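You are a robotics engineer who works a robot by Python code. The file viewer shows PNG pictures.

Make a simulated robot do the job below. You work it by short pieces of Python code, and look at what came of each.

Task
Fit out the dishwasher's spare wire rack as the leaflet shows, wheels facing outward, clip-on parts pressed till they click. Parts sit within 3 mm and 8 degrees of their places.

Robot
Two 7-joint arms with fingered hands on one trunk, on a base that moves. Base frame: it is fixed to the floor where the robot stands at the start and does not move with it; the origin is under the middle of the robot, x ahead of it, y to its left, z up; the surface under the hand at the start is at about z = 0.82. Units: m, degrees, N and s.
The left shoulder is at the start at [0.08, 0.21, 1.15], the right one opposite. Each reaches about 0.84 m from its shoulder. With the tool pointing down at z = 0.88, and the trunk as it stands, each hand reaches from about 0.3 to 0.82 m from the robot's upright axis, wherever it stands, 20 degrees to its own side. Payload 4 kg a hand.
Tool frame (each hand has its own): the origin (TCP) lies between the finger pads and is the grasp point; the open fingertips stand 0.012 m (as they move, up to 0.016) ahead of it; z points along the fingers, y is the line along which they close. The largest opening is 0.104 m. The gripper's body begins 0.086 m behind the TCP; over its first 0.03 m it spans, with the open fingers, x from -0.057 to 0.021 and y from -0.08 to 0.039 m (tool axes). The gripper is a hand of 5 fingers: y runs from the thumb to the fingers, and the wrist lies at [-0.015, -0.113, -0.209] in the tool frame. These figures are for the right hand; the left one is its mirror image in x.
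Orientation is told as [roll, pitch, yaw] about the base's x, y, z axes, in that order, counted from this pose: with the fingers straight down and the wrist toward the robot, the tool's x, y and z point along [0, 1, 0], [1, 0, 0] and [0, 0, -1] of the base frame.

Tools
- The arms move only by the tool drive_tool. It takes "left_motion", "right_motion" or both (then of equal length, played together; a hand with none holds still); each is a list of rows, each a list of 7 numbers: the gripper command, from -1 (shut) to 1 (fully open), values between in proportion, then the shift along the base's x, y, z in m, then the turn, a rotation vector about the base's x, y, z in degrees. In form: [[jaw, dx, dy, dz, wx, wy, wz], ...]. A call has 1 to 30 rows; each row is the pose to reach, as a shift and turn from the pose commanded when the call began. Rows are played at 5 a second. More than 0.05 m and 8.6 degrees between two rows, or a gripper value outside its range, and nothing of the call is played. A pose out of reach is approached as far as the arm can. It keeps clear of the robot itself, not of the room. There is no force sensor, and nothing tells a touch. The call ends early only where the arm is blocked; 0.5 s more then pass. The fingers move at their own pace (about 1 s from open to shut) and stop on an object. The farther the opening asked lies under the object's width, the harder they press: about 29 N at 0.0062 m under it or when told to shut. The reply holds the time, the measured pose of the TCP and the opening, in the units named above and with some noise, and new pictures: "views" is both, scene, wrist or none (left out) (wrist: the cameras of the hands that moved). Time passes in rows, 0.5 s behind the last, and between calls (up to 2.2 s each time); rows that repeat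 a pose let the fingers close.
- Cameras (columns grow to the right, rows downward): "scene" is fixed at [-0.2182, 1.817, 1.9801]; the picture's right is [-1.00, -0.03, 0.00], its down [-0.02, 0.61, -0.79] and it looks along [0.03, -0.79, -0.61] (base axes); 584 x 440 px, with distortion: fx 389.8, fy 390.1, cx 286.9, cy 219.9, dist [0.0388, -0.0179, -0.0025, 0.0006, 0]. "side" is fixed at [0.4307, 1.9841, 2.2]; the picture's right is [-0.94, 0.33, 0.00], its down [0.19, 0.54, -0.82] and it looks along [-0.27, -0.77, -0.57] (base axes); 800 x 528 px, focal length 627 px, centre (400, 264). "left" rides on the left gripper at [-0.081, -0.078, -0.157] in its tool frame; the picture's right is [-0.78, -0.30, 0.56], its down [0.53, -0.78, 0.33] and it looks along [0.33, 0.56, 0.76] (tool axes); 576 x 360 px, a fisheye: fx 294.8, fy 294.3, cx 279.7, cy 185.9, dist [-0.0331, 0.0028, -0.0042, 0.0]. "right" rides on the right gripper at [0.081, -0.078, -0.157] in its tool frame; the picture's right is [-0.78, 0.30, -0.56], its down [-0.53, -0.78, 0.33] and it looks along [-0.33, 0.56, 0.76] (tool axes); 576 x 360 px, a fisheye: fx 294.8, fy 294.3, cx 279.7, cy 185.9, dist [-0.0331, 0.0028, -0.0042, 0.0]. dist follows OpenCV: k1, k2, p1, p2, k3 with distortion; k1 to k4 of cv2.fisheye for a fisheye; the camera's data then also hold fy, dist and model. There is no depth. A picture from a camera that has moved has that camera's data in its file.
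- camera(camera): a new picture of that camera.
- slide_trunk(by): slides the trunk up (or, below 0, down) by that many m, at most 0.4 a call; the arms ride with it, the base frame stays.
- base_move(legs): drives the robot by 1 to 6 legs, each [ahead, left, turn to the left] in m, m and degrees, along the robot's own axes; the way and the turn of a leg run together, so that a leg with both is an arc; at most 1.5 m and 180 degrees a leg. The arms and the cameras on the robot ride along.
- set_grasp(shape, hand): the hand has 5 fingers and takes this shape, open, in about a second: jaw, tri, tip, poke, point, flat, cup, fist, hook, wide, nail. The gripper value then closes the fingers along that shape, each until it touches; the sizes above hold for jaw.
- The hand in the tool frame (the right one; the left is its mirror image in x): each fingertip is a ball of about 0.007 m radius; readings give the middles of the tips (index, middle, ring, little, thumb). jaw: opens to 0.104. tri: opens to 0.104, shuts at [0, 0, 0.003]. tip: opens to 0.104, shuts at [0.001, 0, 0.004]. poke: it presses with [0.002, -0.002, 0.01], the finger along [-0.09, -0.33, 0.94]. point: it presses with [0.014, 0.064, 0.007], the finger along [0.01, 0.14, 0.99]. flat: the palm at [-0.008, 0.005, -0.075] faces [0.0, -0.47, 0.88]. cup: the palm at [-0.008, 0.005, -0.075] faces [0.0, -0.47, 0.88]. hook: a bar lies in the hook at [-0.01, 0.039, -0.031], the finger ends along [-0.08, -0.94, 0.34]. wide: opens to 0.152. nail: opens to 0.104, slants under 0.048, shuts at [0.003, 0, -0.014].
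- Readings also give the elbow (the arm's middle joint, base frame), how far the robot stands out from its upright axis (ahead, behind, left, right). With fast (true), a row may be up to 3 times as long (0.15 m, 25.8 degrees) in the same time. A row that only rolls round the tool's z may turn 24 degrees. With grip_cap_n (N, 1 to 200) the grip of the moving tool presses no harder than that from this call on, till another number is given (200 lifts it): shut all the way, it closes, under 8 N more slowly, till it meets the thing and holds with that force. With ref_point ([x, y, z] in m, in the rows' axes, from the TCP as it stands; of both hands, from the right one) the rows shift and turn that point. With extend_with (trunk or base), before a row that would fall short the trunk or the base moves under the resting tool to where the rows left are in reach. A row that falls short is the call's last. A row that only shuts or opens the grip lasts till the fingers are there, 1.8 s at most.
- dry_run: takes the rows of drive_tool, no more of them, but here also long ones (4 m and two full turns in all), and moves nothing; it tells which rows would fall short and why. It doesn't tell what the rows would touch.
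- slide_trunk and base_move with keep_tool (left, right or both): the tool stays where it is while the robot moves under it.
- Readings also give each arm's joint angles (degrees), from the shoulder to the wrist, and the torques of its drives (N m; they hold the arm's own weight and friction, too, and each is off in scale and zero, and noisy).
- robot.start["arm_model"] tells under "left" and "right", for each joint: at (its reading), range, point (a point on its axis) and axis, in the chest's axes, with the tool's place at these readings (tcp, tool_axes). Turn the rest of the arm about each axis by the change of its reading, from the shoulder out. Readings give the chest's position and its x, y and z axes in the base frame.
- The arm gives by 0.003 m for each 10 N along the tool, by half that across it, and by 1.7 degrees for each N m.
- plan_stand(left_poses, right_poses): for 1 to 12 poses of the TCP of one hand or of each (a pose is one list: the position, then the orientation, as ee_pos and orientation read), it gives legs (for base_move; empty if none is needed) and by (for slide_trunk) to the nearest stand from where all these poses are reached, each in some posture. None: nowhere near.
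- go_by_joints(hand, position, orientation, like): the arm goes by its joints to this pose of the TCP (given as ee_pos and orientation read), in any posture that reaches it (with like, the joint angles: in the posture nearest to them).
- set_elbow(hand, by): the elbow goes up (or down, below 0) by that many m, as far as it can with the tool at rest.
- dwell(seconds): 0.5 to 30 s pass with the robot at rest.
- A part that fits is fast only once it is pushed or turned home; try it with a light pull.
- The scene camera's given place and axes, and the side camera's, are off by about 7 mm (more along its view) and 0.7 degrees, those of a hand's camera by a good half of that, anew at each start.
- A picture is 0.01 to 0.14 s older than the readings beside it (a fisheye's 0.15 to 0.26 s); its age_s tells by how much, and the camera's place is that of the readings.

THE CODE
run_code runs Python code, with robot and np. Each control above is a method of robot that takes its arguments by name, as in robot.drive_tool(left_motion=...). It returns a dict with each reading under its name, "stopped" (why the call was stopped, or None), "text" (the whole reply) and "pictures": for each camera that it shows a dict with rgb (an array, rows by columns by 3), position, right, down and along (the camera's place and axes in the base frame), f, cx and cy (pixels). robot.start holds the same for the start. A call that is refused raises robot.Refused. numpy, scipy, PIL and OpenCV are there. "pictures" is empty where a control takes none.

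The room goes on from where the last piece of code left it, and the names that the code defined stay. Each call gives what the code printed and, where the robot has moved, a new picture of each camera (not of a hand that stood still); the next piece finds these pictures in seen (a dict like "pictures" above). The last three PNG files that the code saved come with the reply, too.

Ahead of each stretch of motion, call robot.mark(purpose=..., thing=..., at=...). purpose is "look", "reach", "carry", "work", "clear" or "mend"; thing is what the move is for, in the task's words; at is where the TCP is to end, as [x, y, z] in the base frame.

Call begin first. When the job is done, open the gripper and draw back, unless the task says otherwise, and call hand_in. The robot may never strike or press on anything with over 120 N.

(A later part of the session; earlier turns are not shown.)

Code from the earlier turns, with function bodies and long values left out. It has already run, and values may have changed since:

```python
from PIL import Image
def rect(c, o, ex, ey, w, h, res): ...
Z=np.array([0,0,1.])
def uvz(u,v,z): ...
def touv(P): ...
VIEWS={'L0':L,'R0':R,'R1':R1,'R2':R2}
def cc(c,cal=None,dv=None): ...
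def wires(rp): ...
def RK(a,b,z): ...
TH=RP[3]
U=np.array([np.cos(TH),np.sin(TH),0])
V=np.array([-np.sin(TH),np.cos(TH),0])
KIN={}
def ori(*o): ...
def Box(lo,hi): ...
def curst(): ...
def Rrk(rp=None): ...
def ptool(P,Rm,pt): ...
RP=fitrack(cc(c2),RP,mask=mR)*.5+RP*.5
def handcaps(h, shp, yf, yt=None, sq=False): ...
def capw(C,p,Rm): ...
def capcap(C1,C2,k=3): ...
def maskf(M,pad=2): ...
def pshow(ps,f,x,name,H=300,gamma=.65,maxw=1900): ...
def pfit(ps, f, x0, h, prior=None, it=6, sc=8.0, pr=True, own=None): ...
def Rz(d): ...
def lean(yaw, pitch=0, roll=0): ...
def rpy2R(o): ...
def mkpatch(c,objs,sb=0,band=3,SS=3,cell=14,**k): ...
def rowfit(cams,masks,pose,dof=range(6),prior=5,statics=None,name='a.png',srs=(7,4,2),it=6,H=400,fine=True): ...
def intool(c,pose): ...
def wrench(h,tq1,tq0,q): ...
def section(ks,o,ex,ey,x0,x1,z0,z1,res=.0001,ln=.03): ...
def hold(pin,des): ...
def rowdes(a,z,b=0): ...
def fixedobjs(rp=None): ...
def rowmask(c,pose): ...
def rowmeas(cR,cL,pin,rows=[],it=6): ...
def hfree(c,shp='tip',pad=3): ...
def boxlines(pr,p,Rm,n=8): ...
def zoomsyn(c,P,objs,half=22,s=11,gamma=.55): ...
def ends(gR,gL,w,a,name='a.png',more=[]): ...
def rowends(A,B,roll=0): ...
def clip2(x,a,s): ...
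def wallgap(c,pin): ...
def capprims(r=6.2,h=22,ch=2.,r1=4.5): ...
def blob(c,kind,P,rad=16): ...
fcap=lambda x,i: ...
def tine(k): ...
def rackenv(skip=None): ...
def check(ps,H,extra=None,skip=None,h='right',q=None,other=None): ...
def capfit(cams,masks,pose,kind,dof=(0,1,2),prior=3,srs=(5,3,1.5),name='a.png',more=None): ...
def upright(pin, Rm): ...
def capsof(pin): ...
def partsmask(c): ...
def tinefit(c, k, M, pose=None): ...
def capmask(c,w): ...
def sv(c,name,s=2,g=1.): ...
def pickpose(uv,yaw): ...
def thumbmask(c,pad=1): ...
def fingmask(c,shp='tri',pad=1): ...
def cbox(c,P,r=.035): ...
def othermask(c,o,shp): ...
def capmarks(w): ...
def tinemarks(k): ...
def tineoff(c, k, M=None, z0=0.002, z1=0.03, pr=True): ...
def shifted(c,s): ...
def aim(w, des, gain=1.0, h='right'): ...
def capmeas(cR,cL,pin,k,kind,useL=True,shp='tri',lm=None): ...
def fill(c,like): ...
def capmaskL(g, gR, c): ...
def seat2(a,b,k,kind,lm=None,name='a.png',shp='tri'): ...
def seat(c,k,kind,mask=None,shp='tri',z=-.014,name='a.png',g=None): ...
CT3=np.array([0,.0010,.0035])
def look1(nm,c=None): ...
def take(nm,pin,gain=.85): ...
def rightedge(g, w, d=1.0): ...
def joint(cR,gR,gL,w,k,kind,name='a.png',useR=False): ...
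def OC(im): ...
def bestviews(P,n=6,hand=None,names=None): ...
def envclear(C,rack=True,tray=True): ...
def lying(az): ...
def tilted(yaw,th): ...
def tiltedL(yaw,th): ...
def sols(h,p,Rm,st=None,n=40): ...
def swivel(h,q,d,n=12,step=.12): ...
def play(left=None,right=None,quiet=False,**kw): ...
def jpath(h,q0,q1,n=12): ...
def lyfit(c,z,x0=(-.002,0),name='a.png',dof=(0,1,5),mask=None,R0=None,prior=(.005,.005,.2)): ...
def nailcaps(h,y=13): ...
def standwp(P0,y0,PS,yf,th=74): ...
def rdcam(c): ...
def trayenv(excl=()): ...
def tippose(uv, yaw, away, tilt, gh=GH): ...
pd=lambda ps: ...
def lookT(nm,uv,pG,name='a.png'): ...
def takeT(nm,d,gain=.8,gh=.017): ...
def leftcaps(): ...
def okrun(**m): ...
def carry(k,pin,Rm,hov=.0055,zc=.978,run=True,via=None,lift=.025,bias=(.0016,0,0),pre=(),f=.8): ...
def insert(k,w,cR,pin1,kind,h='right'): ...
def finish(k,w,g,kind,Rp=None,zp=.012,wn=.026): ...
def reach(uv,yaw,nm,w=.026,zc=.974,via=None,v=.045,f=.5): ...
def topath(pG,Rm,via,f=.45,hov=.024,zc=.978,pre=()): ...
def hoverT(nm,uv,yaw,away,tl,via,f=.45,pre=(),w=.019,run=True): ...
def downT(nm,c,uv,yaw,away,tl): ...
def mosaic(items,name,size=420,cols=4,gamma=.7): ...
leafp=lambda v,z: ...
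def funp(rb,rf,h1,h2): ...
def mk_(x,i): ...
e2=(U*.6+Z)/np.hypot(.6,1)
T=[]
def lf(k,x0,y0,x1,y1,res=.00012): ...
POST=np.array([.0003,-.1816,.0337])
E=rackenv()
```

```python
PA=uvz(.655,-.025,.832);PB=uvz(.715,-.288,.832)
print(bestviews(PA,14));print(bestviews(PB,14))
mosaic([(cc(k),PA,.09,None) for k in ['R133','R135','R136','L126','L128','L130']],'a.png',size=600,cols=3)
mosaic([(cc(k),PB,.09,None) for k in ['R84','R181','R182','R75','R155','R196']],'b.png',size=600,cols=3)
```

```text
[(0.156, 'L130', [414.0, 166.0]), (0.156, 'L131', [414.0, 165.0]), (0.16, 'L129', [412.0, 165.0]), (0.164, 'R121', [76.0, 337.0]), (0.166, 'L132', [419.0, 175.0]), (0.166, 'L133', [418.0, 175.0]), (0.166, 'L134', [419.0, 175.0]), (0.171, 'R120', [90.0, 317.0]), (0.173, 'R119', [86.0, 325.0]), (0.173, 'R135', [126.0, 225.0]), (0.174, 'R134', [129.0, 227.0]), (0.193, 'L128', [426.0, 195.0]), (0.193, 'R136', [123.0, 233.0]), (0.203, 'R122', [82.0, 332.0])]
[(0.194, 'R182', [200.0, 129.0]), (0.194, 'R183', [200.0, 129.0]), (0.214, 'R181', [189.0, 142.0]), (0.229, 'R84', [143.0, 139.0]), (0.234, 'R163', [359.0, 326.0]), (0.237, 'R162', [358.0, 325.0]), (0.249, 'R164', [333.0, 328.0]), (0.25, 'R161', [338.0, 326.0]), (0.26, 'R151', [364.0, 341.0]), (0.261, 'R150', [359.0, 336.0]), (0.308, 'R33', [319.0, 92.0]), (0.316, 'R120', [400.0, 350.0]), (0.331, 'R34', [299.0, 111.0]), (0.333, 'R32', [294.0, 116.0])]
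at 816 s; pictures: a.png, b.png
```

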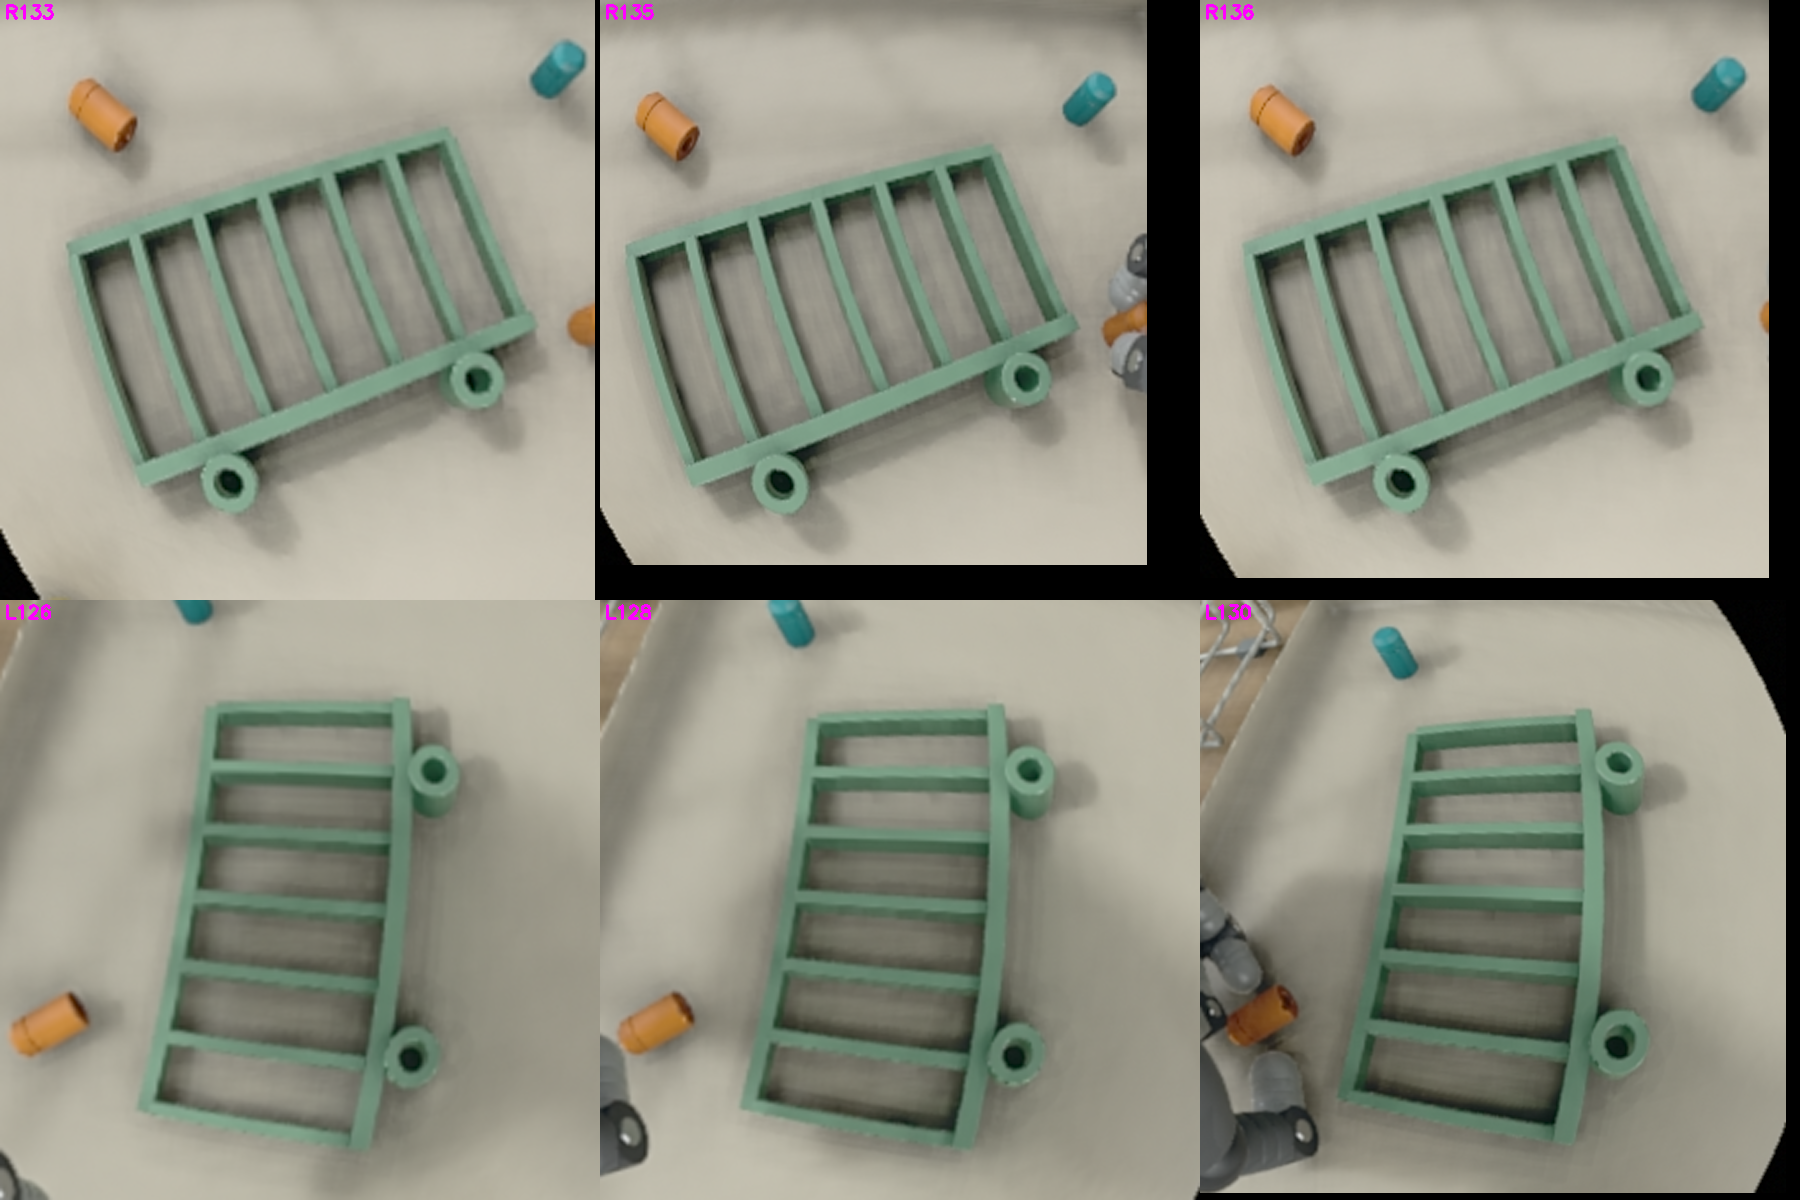

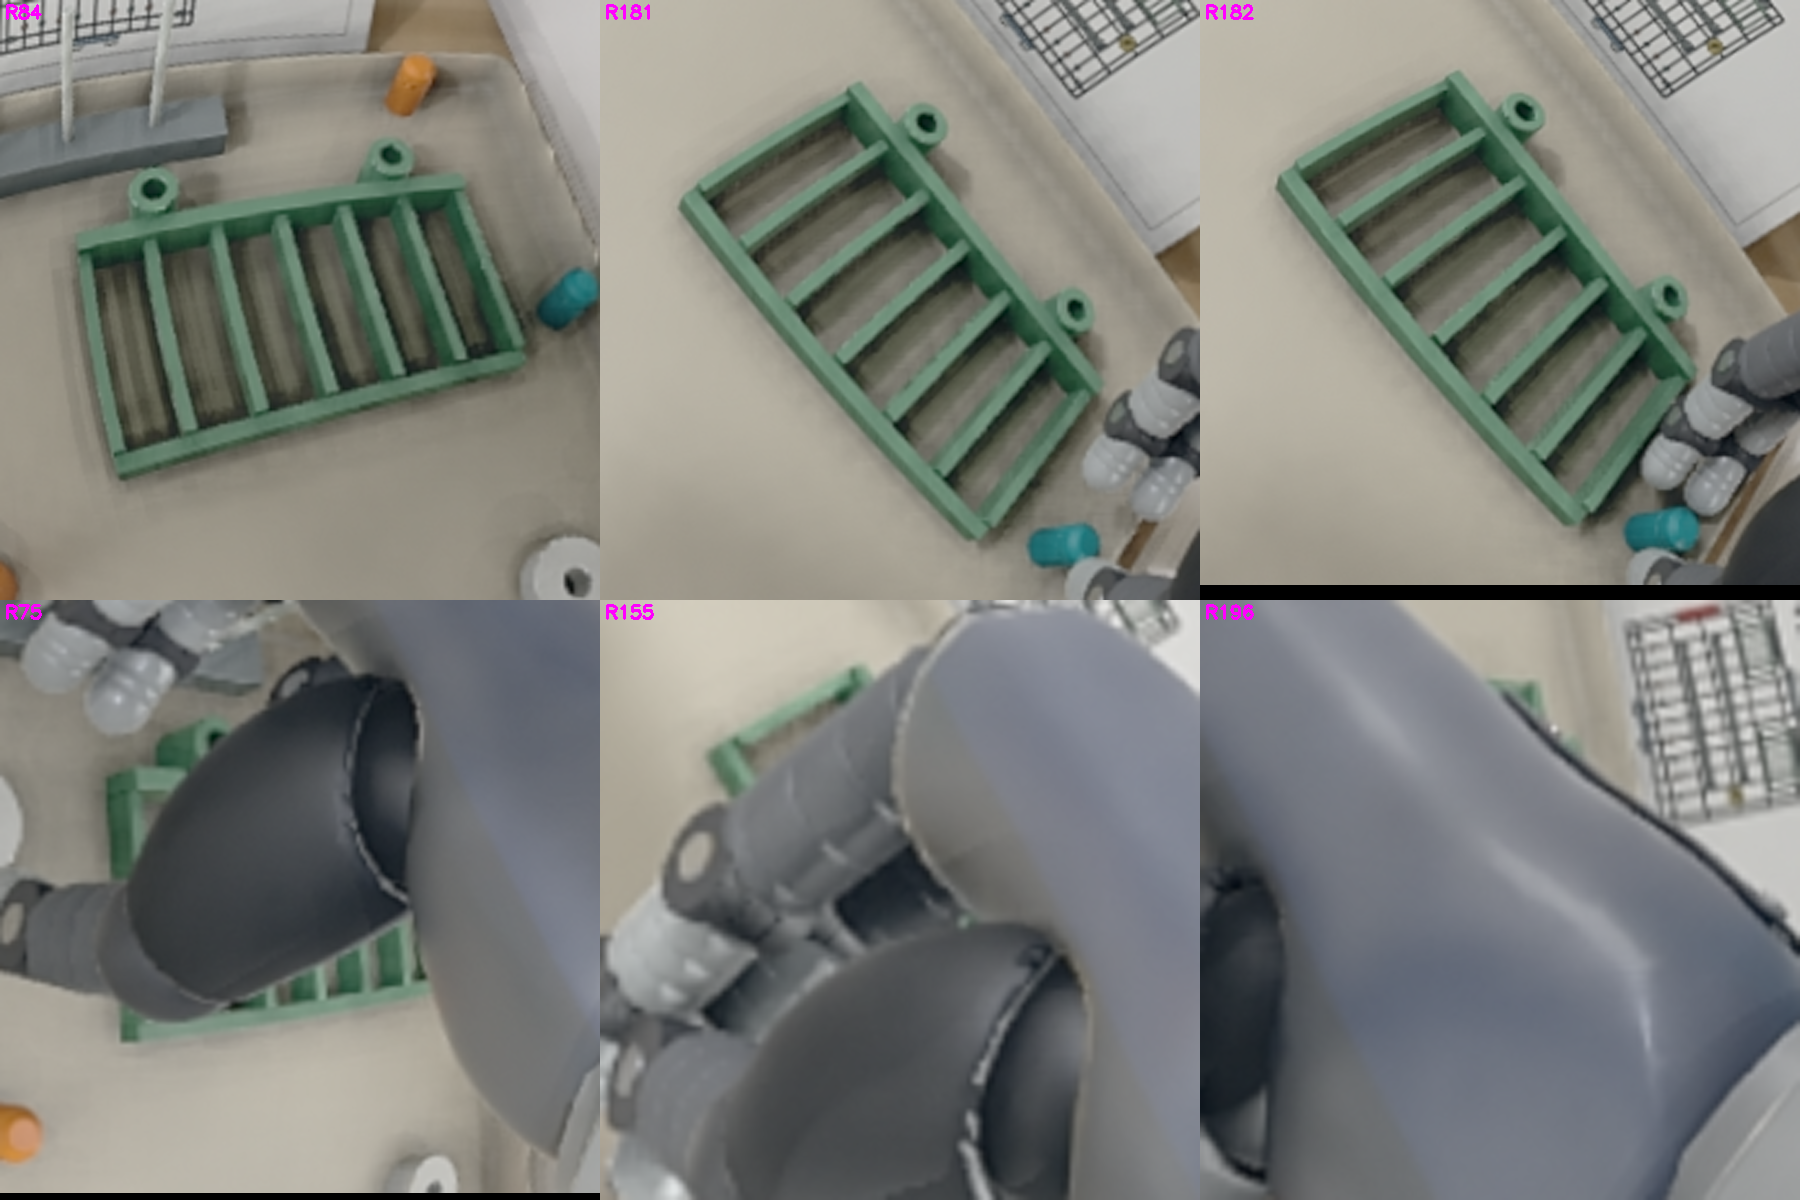

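```python
P1=RK(.16,-.12,.07);P2=RK(.16,.12,.07)
print(bestviews(P1,20));print(bestviews(P2,20))
mosaic([(cc(k),P1,.075,None) for k in ['R105','R109','R114','L126','L128','R96']],'a.png',size=600,cols=3)
mosaic([(cc(k),P2,.075,None) for k in ['L91','R105','R109','R114']+[k for _,k,_ in bestviews(P2,2)]],'b.png',size=600,cols=3)
```

```text
[(0.195, 'L59', [494.0, 185.0]), (0.195, 'L60', [497.0, 185.0]), (0.2, 'L58', [491.0, 185.0]), (0.205, 'L57', [469.0, 203.0]), (0.214, 'L55', [476.0, 215.0]), (0.214, 'L56', [476.0, 215.0]), (0.227, 'L54', [474.0, 220.0]), (0.236, 'L53', [479.0, 233.0]), (0.26, 'L91', [477.0, 186.0]), (0.296, 'R94', [202.0, 16.0]), (0.296, 'R95', [202.0, 16.0]), (0.319, 'L5', [365.0, 49.0]), (0.322, 'L6', [362.0, 46.0]), (0.345, 'R130', [383.0, 51.0]), (0.347, 'R129', [381.0, 53.0]), (0.348, 'R93', [182.0, 50.0]), (0.363, 'R102', [467.0, 174.0]), (0.364, 'R100', [463.0, 180.0]), (0.364, 'R101', [465.0, 173.0]), (0.364, 'R103', [468.0, 172.0])]
[(0.242, 'R105', [249.0, 17.0]), (0.242, 'R107', [258.0, 10.0]), (0.244, 'R108', [265.0, 9.0]), (0.245, 'R106', [253.0, 8.0]), (0.258, 'L60', [217.0, 345.0]), (0.26, 'L59', [216.0, 344.0]), (0.264, 'L58', [218.0, 341.0]), (0.283, 'L57', [212.0, 344.0]), (0.288, 'L55', [224.0, 351.0]), (0.288, 'L56', [224.0, 351.0]), (0.295, 'L84', [262.0, 215.0]), (0.295, 'L85', [263.0, 215.0]), (0.299, 'L54', [233.0, 350.0]), (0.326, 'L2', [379.0, 150.0]), (0.327, 'L3', [377.0, 150.0]), (0.327, 'L4', [377.0, 150.0]), (0.441, 'L104', [268.0, 54.0]), (0.441, 'L106', [269.0, 53.0]), (0.442, 'L107', [268.0, 53.0]), (0.442, 'L109', [269.0, 53.0])]
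at 816 s; pictures: a.png, b.png
```

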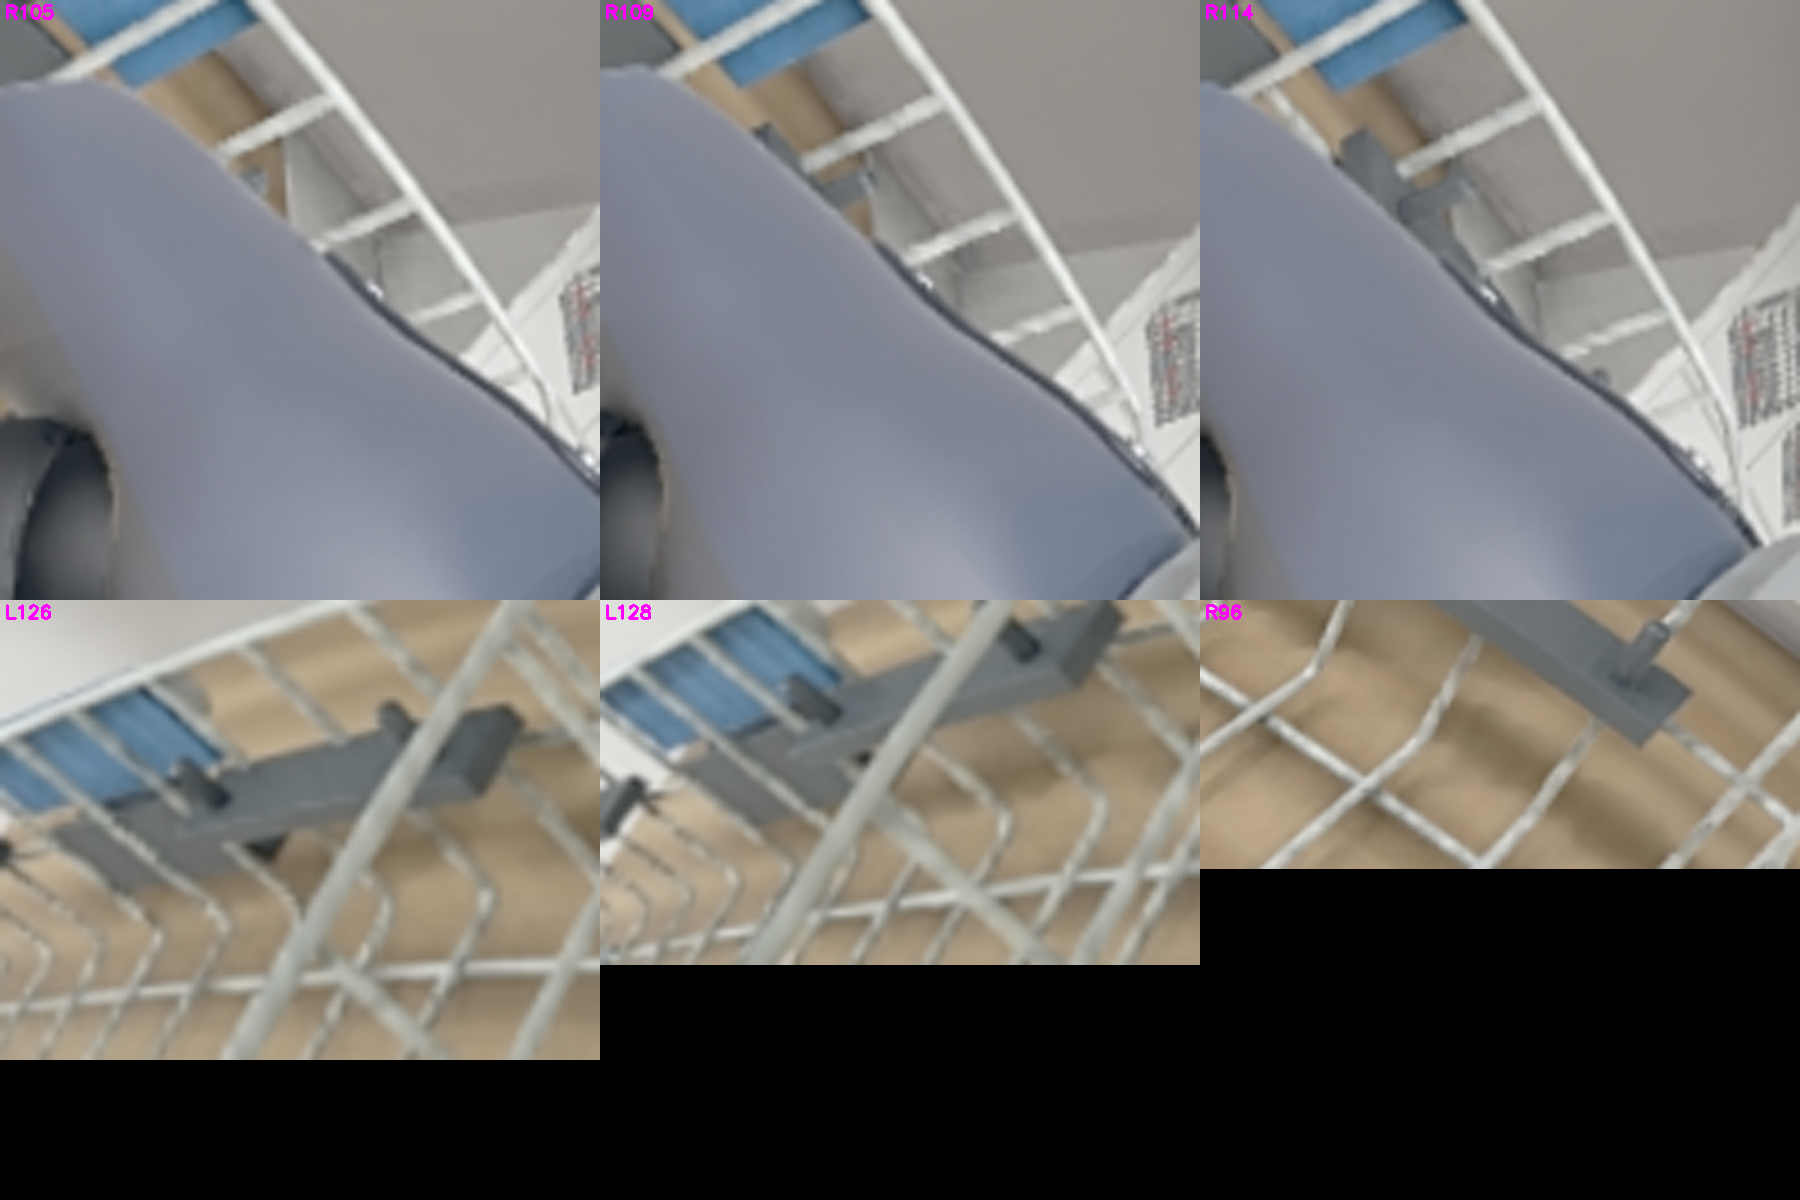

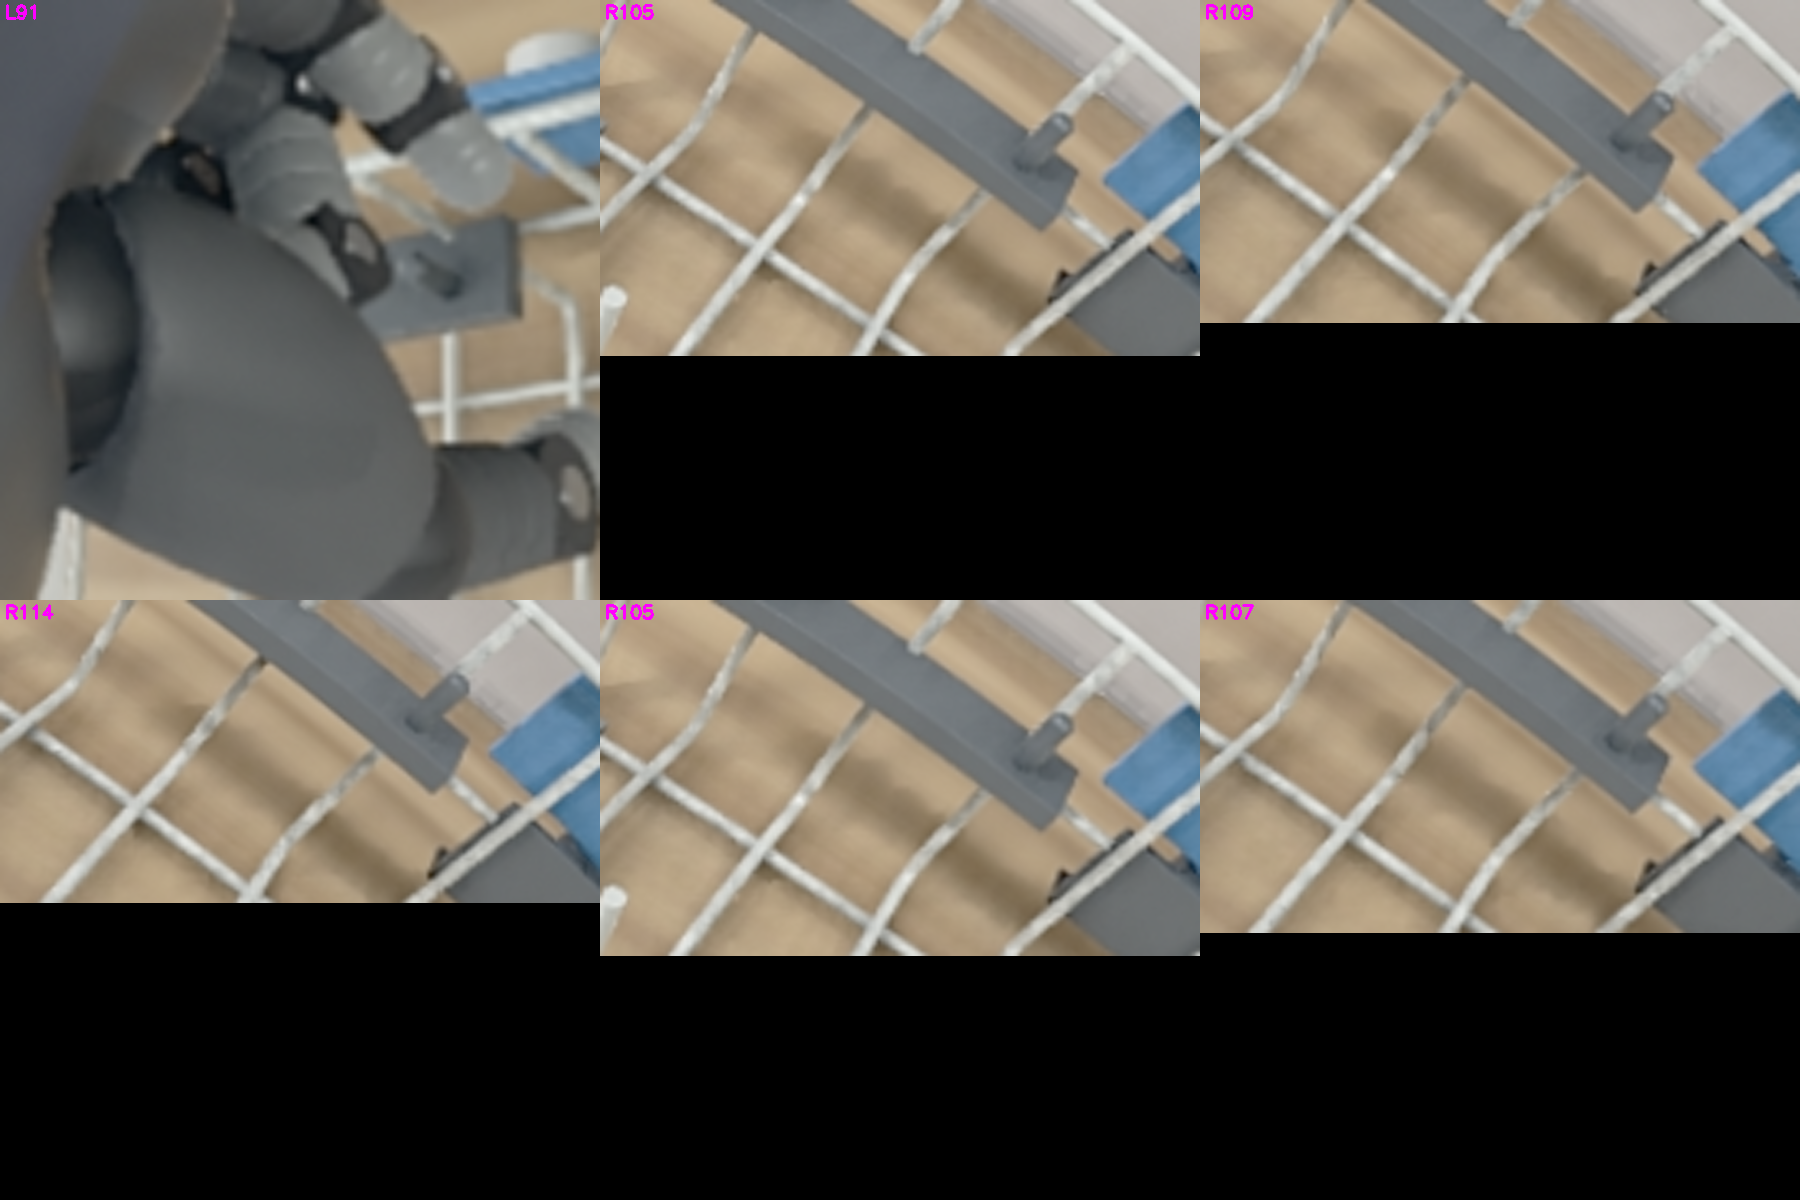

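```python
def shelfprims(x):
    rs,ri,hs,sy,b0,b1,hb,Lb,f0,f1,hf,Lf,sw,sp,sh=np.array(x[:15])*1e-3
    Bk=[Box([b0,-Lb+2*Lb*i/4,0],[b1,-Lb+2*Lb*(i+1)/4,hb]) for i in range(4)]
    Fr=[Box([f0,-Lf+2*Lf*i/4,0],[f1,-Lf+2*Lf*(i+1)/4,hf]) for i in range(4)]
    Sl=[Box([f1,sp*i-sw,0],[b0,sp*i+sw,sh]) for i in range(-3,4)]
    Sv=[('cyl',np.array([0,s*sy,0]),np.array([0,s*sy,hs]),rs,ri) for s in(1,-1)]
    return Bk,Fr,Sl,Sv
def shelfobj(x,p,Rm): P=shelfprims(x);return [(1+i,P[i],p,Rm) for i in range(4)]
XS=np.array([8,4,20,40,-13,-7,14,66,-78,-72,10,65,2,21,9.])
def spose(y): return uvz(y[0]*1e-3,y[1]*1e-3,.824),Rz(np.degrees(TH)+y[2])
ksA=['R135','R136','L126','L128','L130'];ksB=['R181','R182','R84'];ks=ksA+ksB
cs=[rdcam(k) if 'read' in VIEWS[k] else cc(k) for k in ks]
MK=[maskf(hfree(VIEWS[k],'tri' if k[0]=='R' else 'tip')[1],4) for k in ks]
YS=[[661.5,-64,-80.2]]*5+[[756,-290,0]]*3;YS=[np.array(y,float) for y in YS]
for i,c in enumerate(cs):
    f=lambda y,j:shelfobj(XS,*spose(y));y=YS[i]
    for sb in(2.5,1.):
        ps_=[mkpatch(c,f(y,0),sb=sb,band=int(3+2*sb),SS=2,mask=MK[i])];y=pfit(ps_,f,y,[.6,.6,.4],10,it=5,pr=sb<2)
    YS[i]=y
PS=[mkpatch(c,shelfobj(XS,*spose(YS[i])),SS=2,mask=MK[i]) for i,c in enumerate(cs)]
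pshow(PS,lambda x,i:shelfobj(XS,*spose(YS[i])),0,'a.png',H=330)
```

```text
pfit it 2 rms 8.5 x [660.81, -65.72, -80.22]
pfit it 1 rms 8.5 x [659.99, -64.57, -80.21]
pfit it 1 rms 7.2 x [658.87, -63.9, -80.58]
pfit it 2 rms 7.0 x [660.11, -64.74, -80.01]
pfit it 2 rms 7.8 x [660.0, -64.57, -80.21]
pfit it 1 rms 8.8 x [756.05, -288.38, 0.21]
pfit it 1 rms 8.6 x [756.65, -288.68, 0.16]
pfit it 1 rms 8.3 x [755.95, -288.09, 0.44]
at 816 s; pictures: a.png
```

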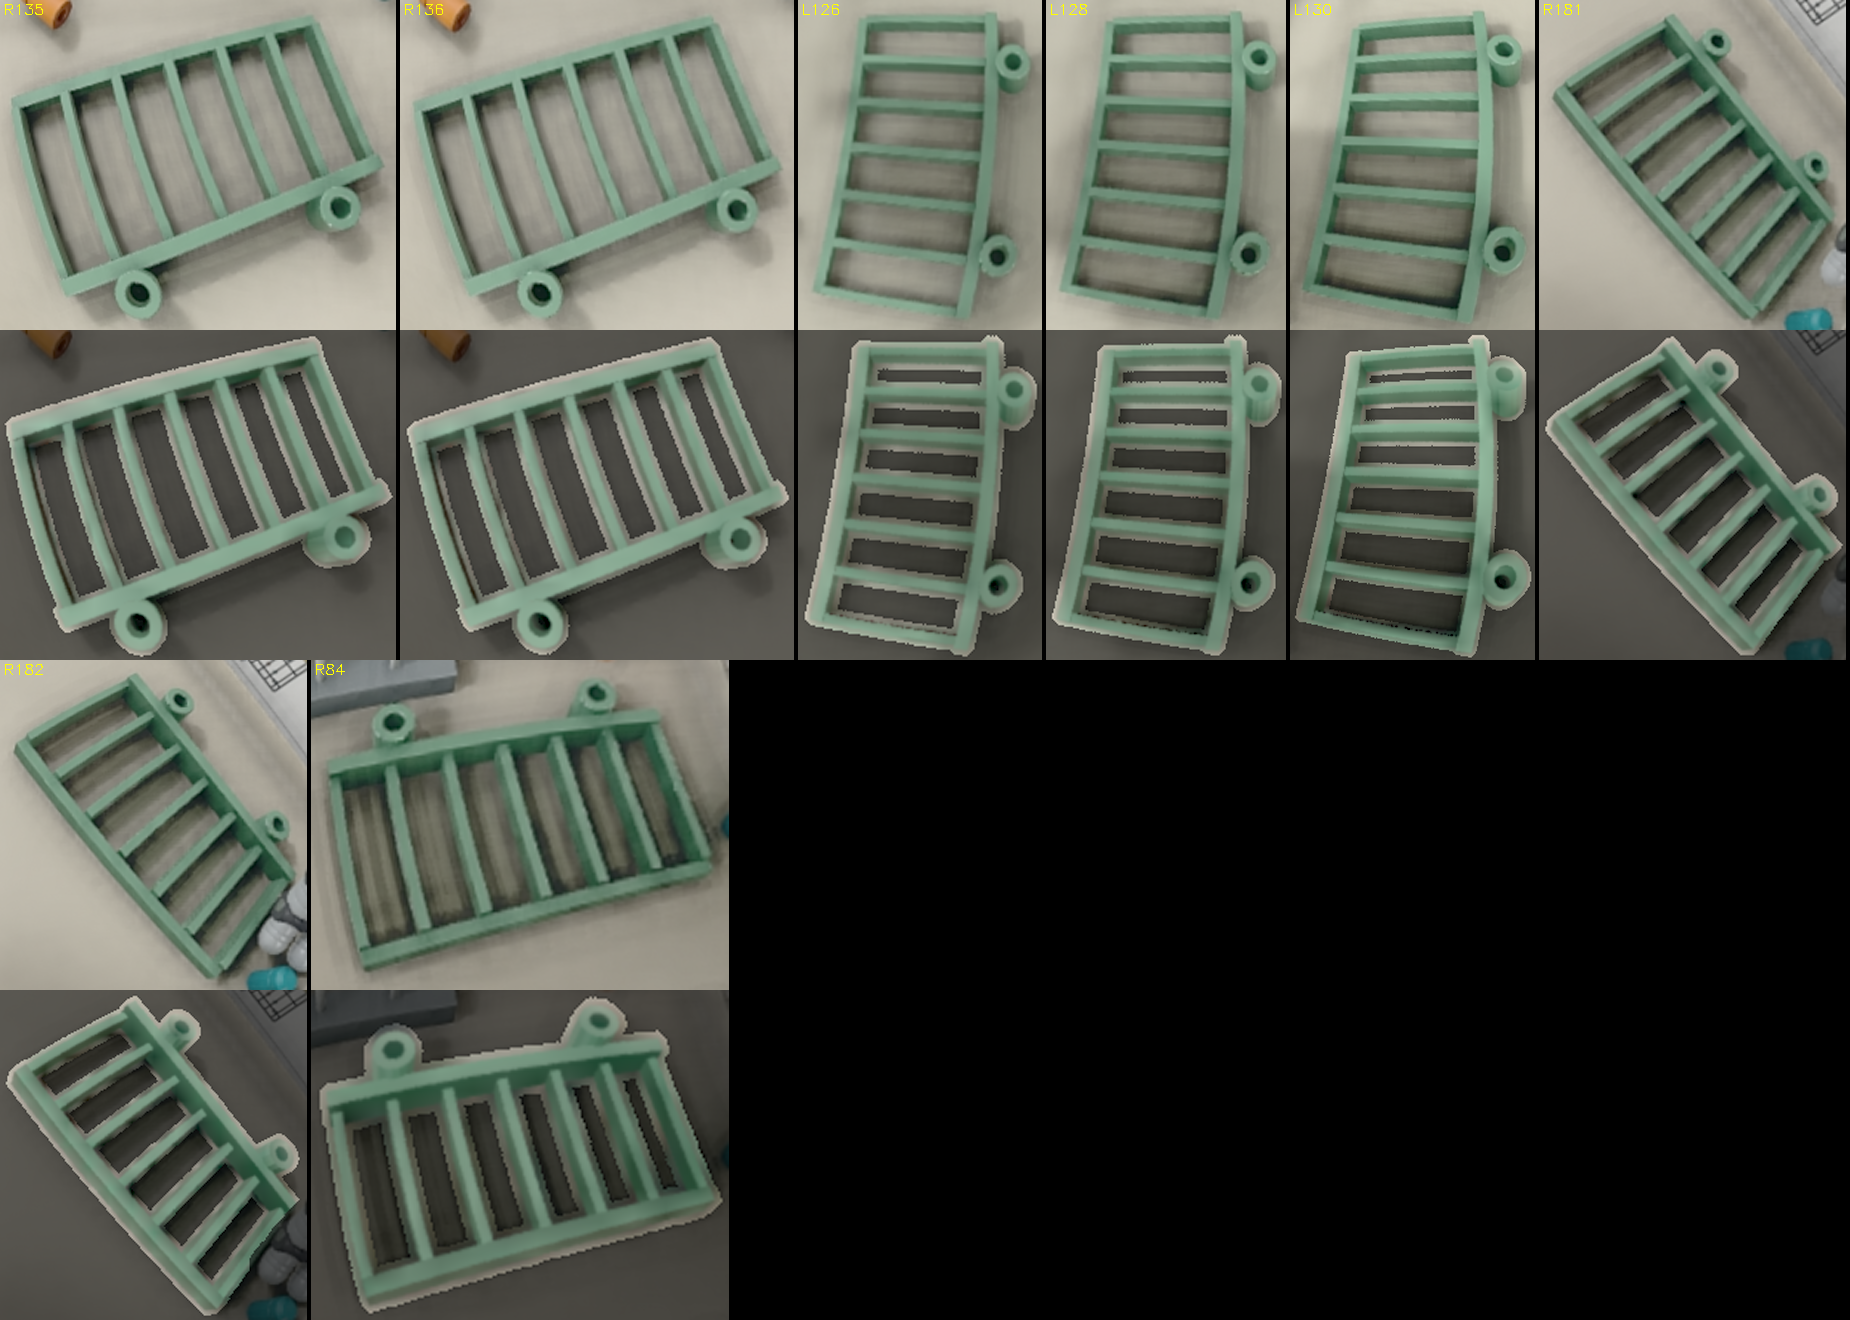

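```python
import time;t0=time.time()
sel=[0,2,4,5,6,7]
def fsh(x,i):
    y=x[15+4*i:19+4*i];p,Rm=spose(y);return shelfobj(x,p+Z*y[3]*1e-3,Rm)
x=np.r_[XS,np.concatenate([np.r_[YS[i],0] for i in sel])]
PS=[mkpatch(cs[i],fsh(x,j),SS=2,mask=MK[i],band=2) for j,i in enumerate(sel)]
own=[None]*15+sum([[[j]]*4 for j in range(len(sel))],[])
hh=np.r_[[.3]*15,[.3,.3,.2,.4]*len(sel)];pv=np.r_[[3]*15,[5,5,3,.5]*len(sel)];pv[3]=.01
x=pfit(PS,fsh,x,hh,pv,it=6,own=own);XS=x[:15].copy();print(time.time()-t0)
print(dict(zip('rs,ri,hs,sy,b0,b1,hb,Lb,f0,f1,hf,Lf,sw,sp,sh'.split(','),XS.round(1))));pshow(PS,fsh,x,'a.png',H=400)
```

```text
pfit it 5 rms 6.5 x [8.03, 4.0, 16.78, 40.0, -13.07, -7.04, 13.08, 65.55, -77.8, -72.92, 7.16, 65.46, 1.95, 21.3, 10.2, 660.55, -65.68, -80.03, -0.1, 658.87, -63.89, -80.15, 0.85, 659.63, -64.55, -80.04, 0.39, 757.07, -288.55, 0.24, -0.41, 758.11, -288.88, 0.19, -0.82, 756.61, -288.17, 0.18, 0.51]
346.457647562027
{'rs': np.float64(8.0), 'ri': np.float64(4.0), 'hs': np.float64(16.8), 'sy': np.float64(40.0), 'b0': np.float64(-13.1), 'b1': np.float64(-7.0), 'hb': np.float64(13.1), 'Lb': np.float64(65.5), 'f0': np.float64(-77.8), 'f1': np.float64(-72.9), 'hf': np.float64(7.2), 'Lf': np.float64(65.5), 'sw': np.float64(1.9), 'sp': np.float64(21.3), 'sh': np.float64(10.2)}
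at 816 s; pictures: a.png
```

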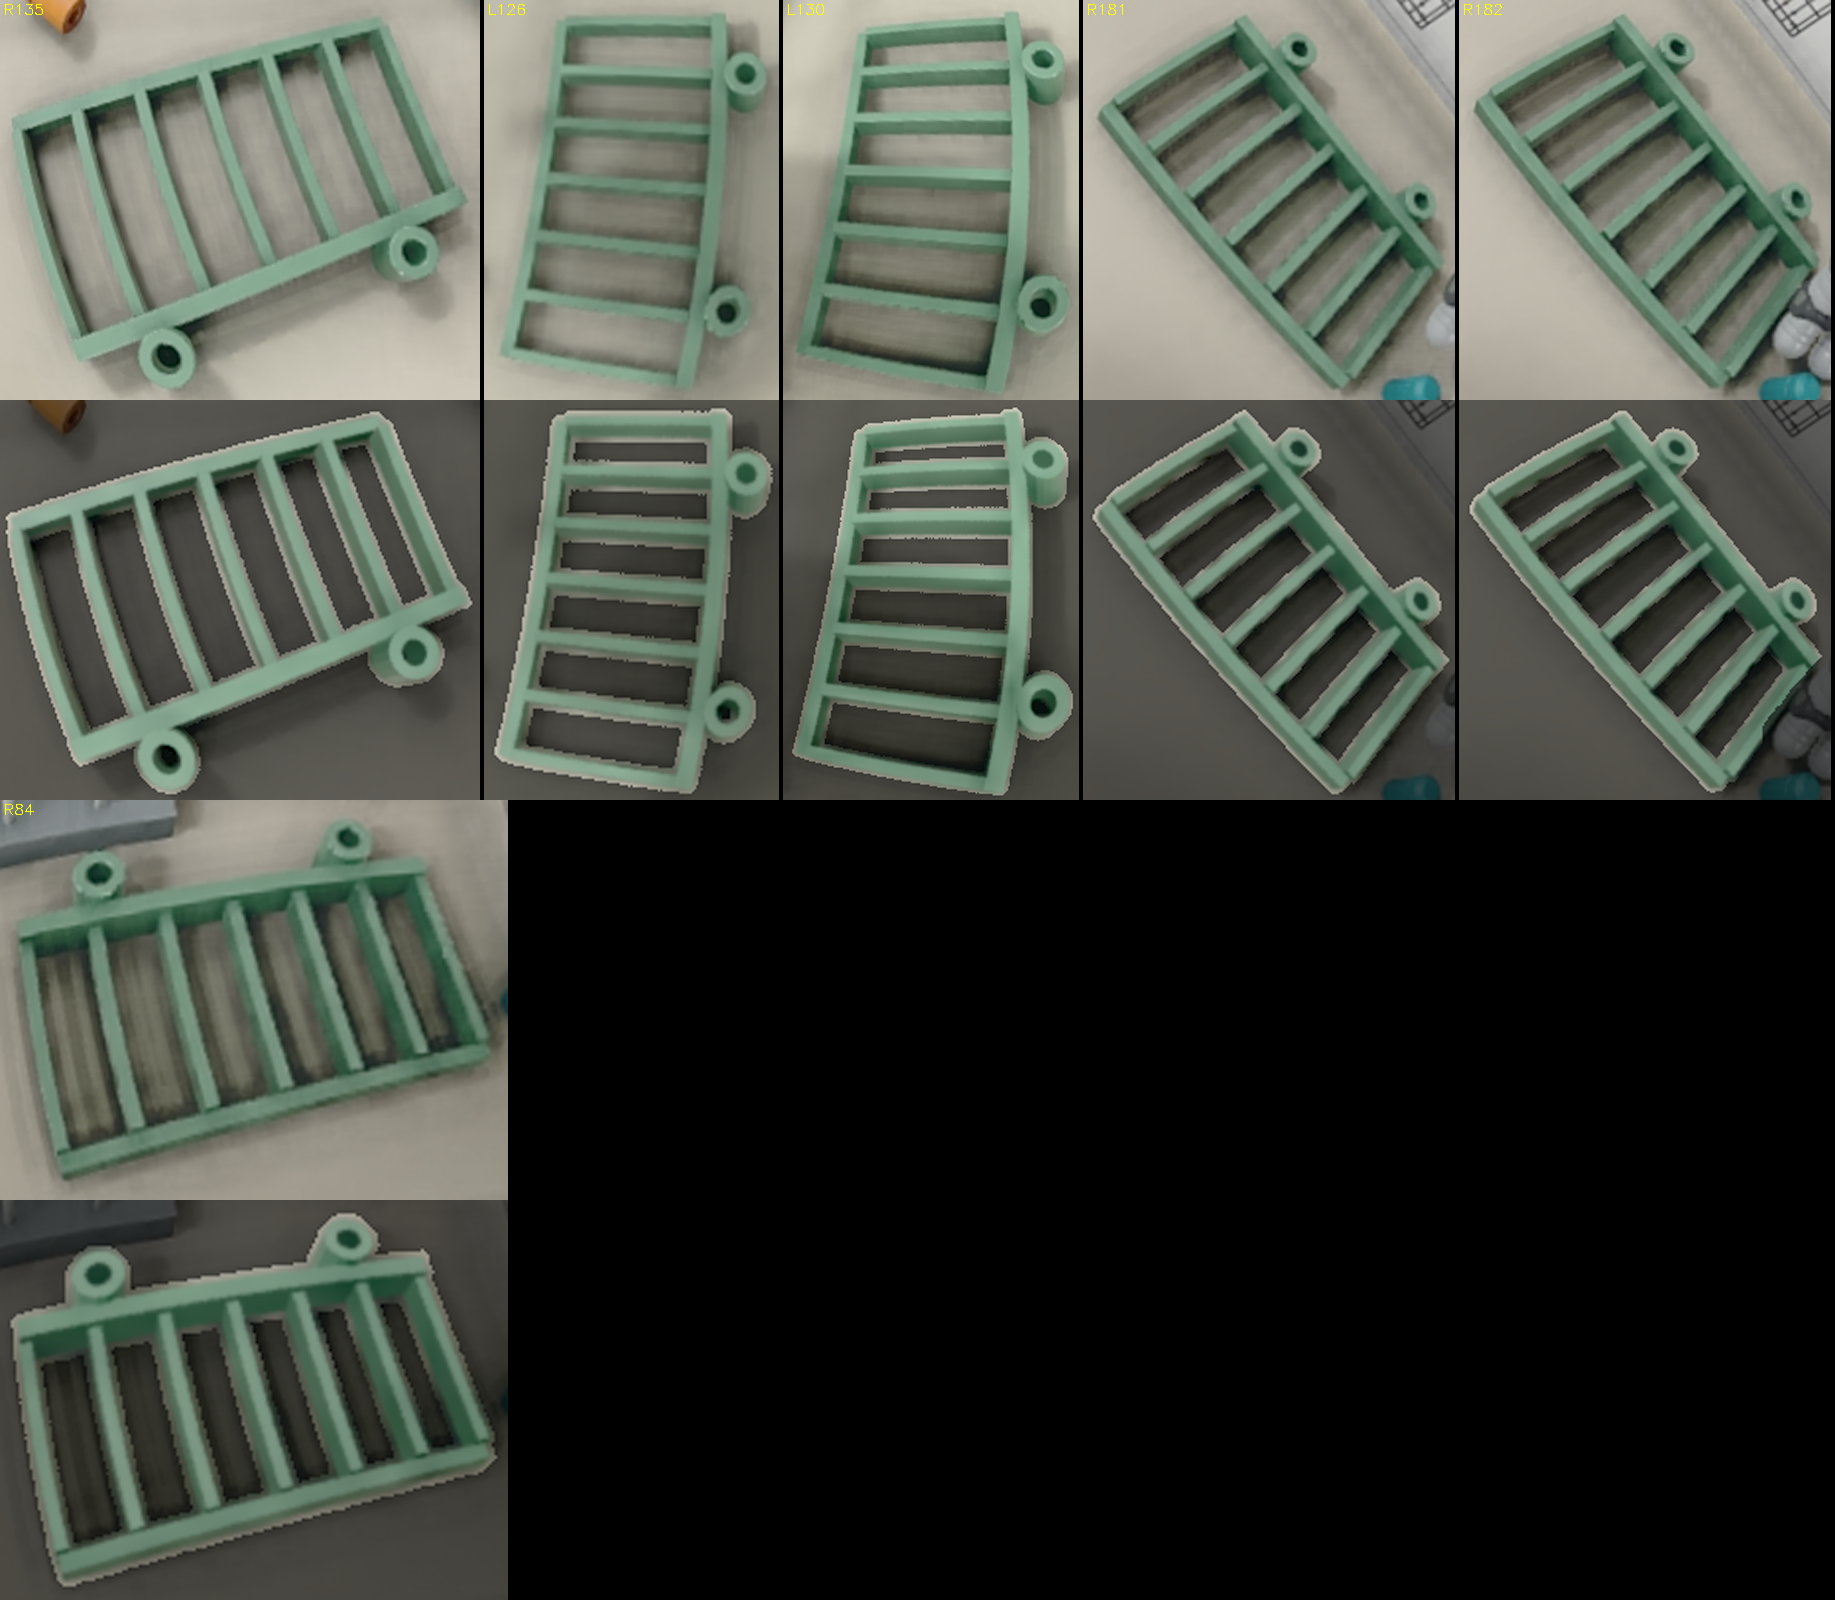

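```python
print(np.degrees(KIN['left']['rg']).round().tolist())
SA=spose([660,-64.6,-80.1]);SB=spose([757,-288.5,.2]);FUN=uvz(.5487,-.113,.824)
def sdes(sg): return RK(.16,sg*.12,.062),Rrk()
def shelfgrasp(S,h,gx=-.045,z=.0085):
    sg=1 if h=='right' else -1;Rm=S[1]@Rz(90*sg)@rpy2R([0,0,0]);return ptool(S[0]+S[1]@np.array([gx,-sg*.032,z]),Rm,np.array([0,0,.003])),Rm
st=curst()
T={'funnel':('left',FUN+Z*.03,ori(0,0,-45)),'post':('left',RK(0,-.1816,.05),lean(0)),'B':('left',*shelfgrasp(SB,'left')),'Bdes':('left',*shelfgrasp(sdes(-1),'left')),'A':('right',*shelfgrasp(SA,'right')),'Ades':('right',*shelfgrasp(sdes(1),'right')),'H':('right',uvz(.525,-.34,.845),ori(0,0,-53)),'Hdes':('right',RK(0,.218,.11),lean(90))}
for k,(h,p,Rm) in T.items():
    print(k,touv(p).round(3));[print('   ',s[0],s[1].tolist(),s[2]) for s in sols(h,p,Rm,st,n=25)[:4]]
```

```text
[[-107.0, 107.0], [-66.0, 124.0], [-147.0, 147.0], [2.0, 147.0], [-164.0, 164.0], [-115.0, 115.0], [-172.0, 172.0]]
funnel [ 0.549 -0.113  0.854]
    61 [-39.0, 38.0, -62.0, 63.0, 9.0, -54.0, 42.0] [0.43 0.27 1.08]
    54 [-53.0, 30.0, -31.0, 63.0, -2.0, -55.0, 28.0] [0.37 0.26 1.05]
    22 [72.0, -44.0, -104.0, 63.0, -34.0, -44.0, -16.0] [0.22 0.13 1.1 ]
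    18 [-37.0, 65.0, -110.0, 63.0, -146.0, 44.0, -104.0] [0.52 0.24 1.2 ]
post [0.64  0.165 0.879]
    47 [-28.0, 6.0, -16.0, 93.0, -17.0, -68.0, 32.0] [0.28 0.34 1.02]
    45 [14.0, 13.0, -67.0, 93.0, -12.0, -70.0, 42.0] [0.31 0.38 1.03]
    35 [72.0, -24.0, -94.0, 93.0, -29.0, -58.0, 7.0] [0.23 0.22 1.04]
    34 [14.0, 59.0, -113.0, 93.0, 16.0, -68.0, 91.0] [0.49 0.47 1.17]
B [ 0.712 -0.257  0.835]
Bdes [0.758 0.255 0.902]
    35 [10.0, 60.0, -69.0, 37.0, 93.0, -74.0, -88.0] [0.49 0.45 1.16]
    35 [11.0, 70.0, -100.0, 37.0, -54.0, 64.0, 88.0] [0.52 0.47 1.22]
    35 [10.0, 62.0, -75.0, 37.0, -80.0, 72.0, 91.0] [0.5  0.46 1.17]
    34 [5.0, 54.0, -44.0, 37.0, 72.0, -81.0, -89.0] [0.48 0.42 1.13]
A [ 0.621 -0.026  0.835]
    38 [25.0, -25.0, -10.0, 109.0, 6.0, -48.0, -17.0] [ 0.21 -0.05  1.06]
    36 [55.0, -30.0, -27.0, 109.0, 8.0, -50.0, -36.0] [0.23 0.03 1.07]
    35 [-42.0, -31.0, 28.0, 109.0, -1.0, -47.0, 25.0] [ 0.25 -0.2   1.07]
    5 [-81.0, 48.0, 142.0, 109.0, 9.0, -55.0, -76.0] [0.33 0.16 1.13]
Ades [0.765 0.431 0.902]
H [ 0.525 -0.34   0.845]
    43 [38.0, -17.0, 29.0, 104.0, 8.0, -52.0, -1.0] [ 0.26 -0.02  1.04]
    35 [-3.0, -31.0, 50.0, 104.0, 8.0, -49.0, 27.0] [ 0.19 -0.1   1.07]
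    28 [79.0, -14.0, -2.0, 104.0, 8.0, -54.0, -14.0] [0.32 0.01 1.03]
    18 [-21.0, 33.0, 129.0, 104.0, 4.0, -58.0, -55.0] [0.49 0.04 1.08]
Hdes [0.654 0.565 0.939]
at 816 s; pictures: none, as the robot has not moved
```

```python
def shelfgrasp(S,h,z=.0078): Rm=S[1]@rpy2R([0,0,0]);return ptool(S[0]+S[1]@np.array([-.0425,0,z]),Rm,np.array([0,.0005,.003])),Rm
print([ (w[0],(np.array(w[1])*1e3).round(0).tolist(),(np.array(w[2])*1e3).round(0).tolist()) for w in wires(RP) if w[1][0]>.15 and w[2][0]>.15 and w[1][1]<0])
E=rackenv()
for h,sg in(('right',-1),('left',1)):
    for yf in(42.5,46):
        H=handcaps(h,'tip',yf,yf+1);p,Rm=shelfgrasp(sdes(sg),h);print(h,yf,min((capcap(capw(H,p+Z*dz,Rm),E,1)[0] for dz in np.arange(0,.05,.005)),key=lambda x:x[2]))
T={'B':('right',*shelfgrasp(SB,'right')),'Bdes':('right',*shelfgrasp(sdes(-1),'right')),'A':('left',*shelfgrasp(SA,'left')),'Ades':('left',*shelfgrasp(sdes(1),'left'))}
for k,(h,p,Rm) in T.items():
    print(k,touv(p).round(3));[print('   ',s[0],s[1].tolist(),s[2]) for s in sols(h,p,Rm,st,n=25)[:3]]
```

```text
[('xv', [173.0, -200.0, 12.0], [173.0, -200.0, 95.0]), ('xv', [173.0, -160.0, 12.0], [173.0, -160.0, 95.0]), ('xv', [173.0, -120.0, 12.0], [173.0, -120.0, 95.0]), ('xv', [173.0, -80.0, 12.0], [173.0, -80.0, 95.0]), ('xv', [173.0, -40.0, 12.0], [173.0, -40.0, 95.0]), ('top', [176.0, -206.0, 103.0], [176.0, 206.0, 103.0]), ('mid', [176.0, -206.0, 50.0], [176.0, 206.0, 50.0])]
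right 42.5 ('ix1', 'xv', 2.8)
right 46 ('ix1', 'xv', 0.2)
left 42.5 ('ix1', 'xv', 2.8)
left 46 ('ix1', 'xv', 0.2)
B [ 0.714 -0.289  0.835]
    48 [26.0, 13.0, 37.0, 79.0, 22.0, -67.0, -56.0] [ 0.41 -0.07  1.02]
    45 [5.0, 22.0, 69.0, 79.0, 13.0, -70.0, -67.0] [ 0.45 -0.04  1.04]
    44 [63.0, 11.0, -9.0, 79.0, 28.0, -64.0, -48.0] [ 0.38 -0.11  1.02]
Bdes [0.759 0.223 0.902]
    46 [-61.0, 33.0, 47.0, 73.0, -43.0, -65.0, 34.0] [0.38 0.08 1.06]
    39 [-19.0, 27.0, -20.0, 73.0, -20.0, -76.0, 54.0] [ 0.46 -0.02  1.04]
    36 [2.0, 36.0, -56.0, 73.0, -5.0, -79.0, 67.0] [ 0.52 -0.06  1.07]
A [ 0.653 -0.022  0.835]
    45 [-37.0, 36.0, -18.0, 47.0, 40.0, -57.0, -53.0] [0.41 0.28 1.06]
    45 [-18.0, 49.0, -75.0, 47.0, 74.0, -41.0, -40.0] [0.49 0.34 1.12]
    37 [-26.0, 40.0, -43.0, 48.0, -127.0, 51.0, 133.0] [0.44 0.31 1.08]
Ades [0.768 0.463 0.902]
    61 [44.0, 42.0, -67.0, 71.0, 37.0, -54.0, 2.0] [0.36 0.51 1.09]
    58 [48.0, 56.0, -89.0, 71.0, 48.0, -44.0, 15.0] [0.37 0.56 1.15]
    50 [5.0, 28.0, 4.0, 71.0, 13.0, -65.0, -26.0] [0.38 0.37 1.05]
at 816 s; pictures: none, as the robot has not moved
```

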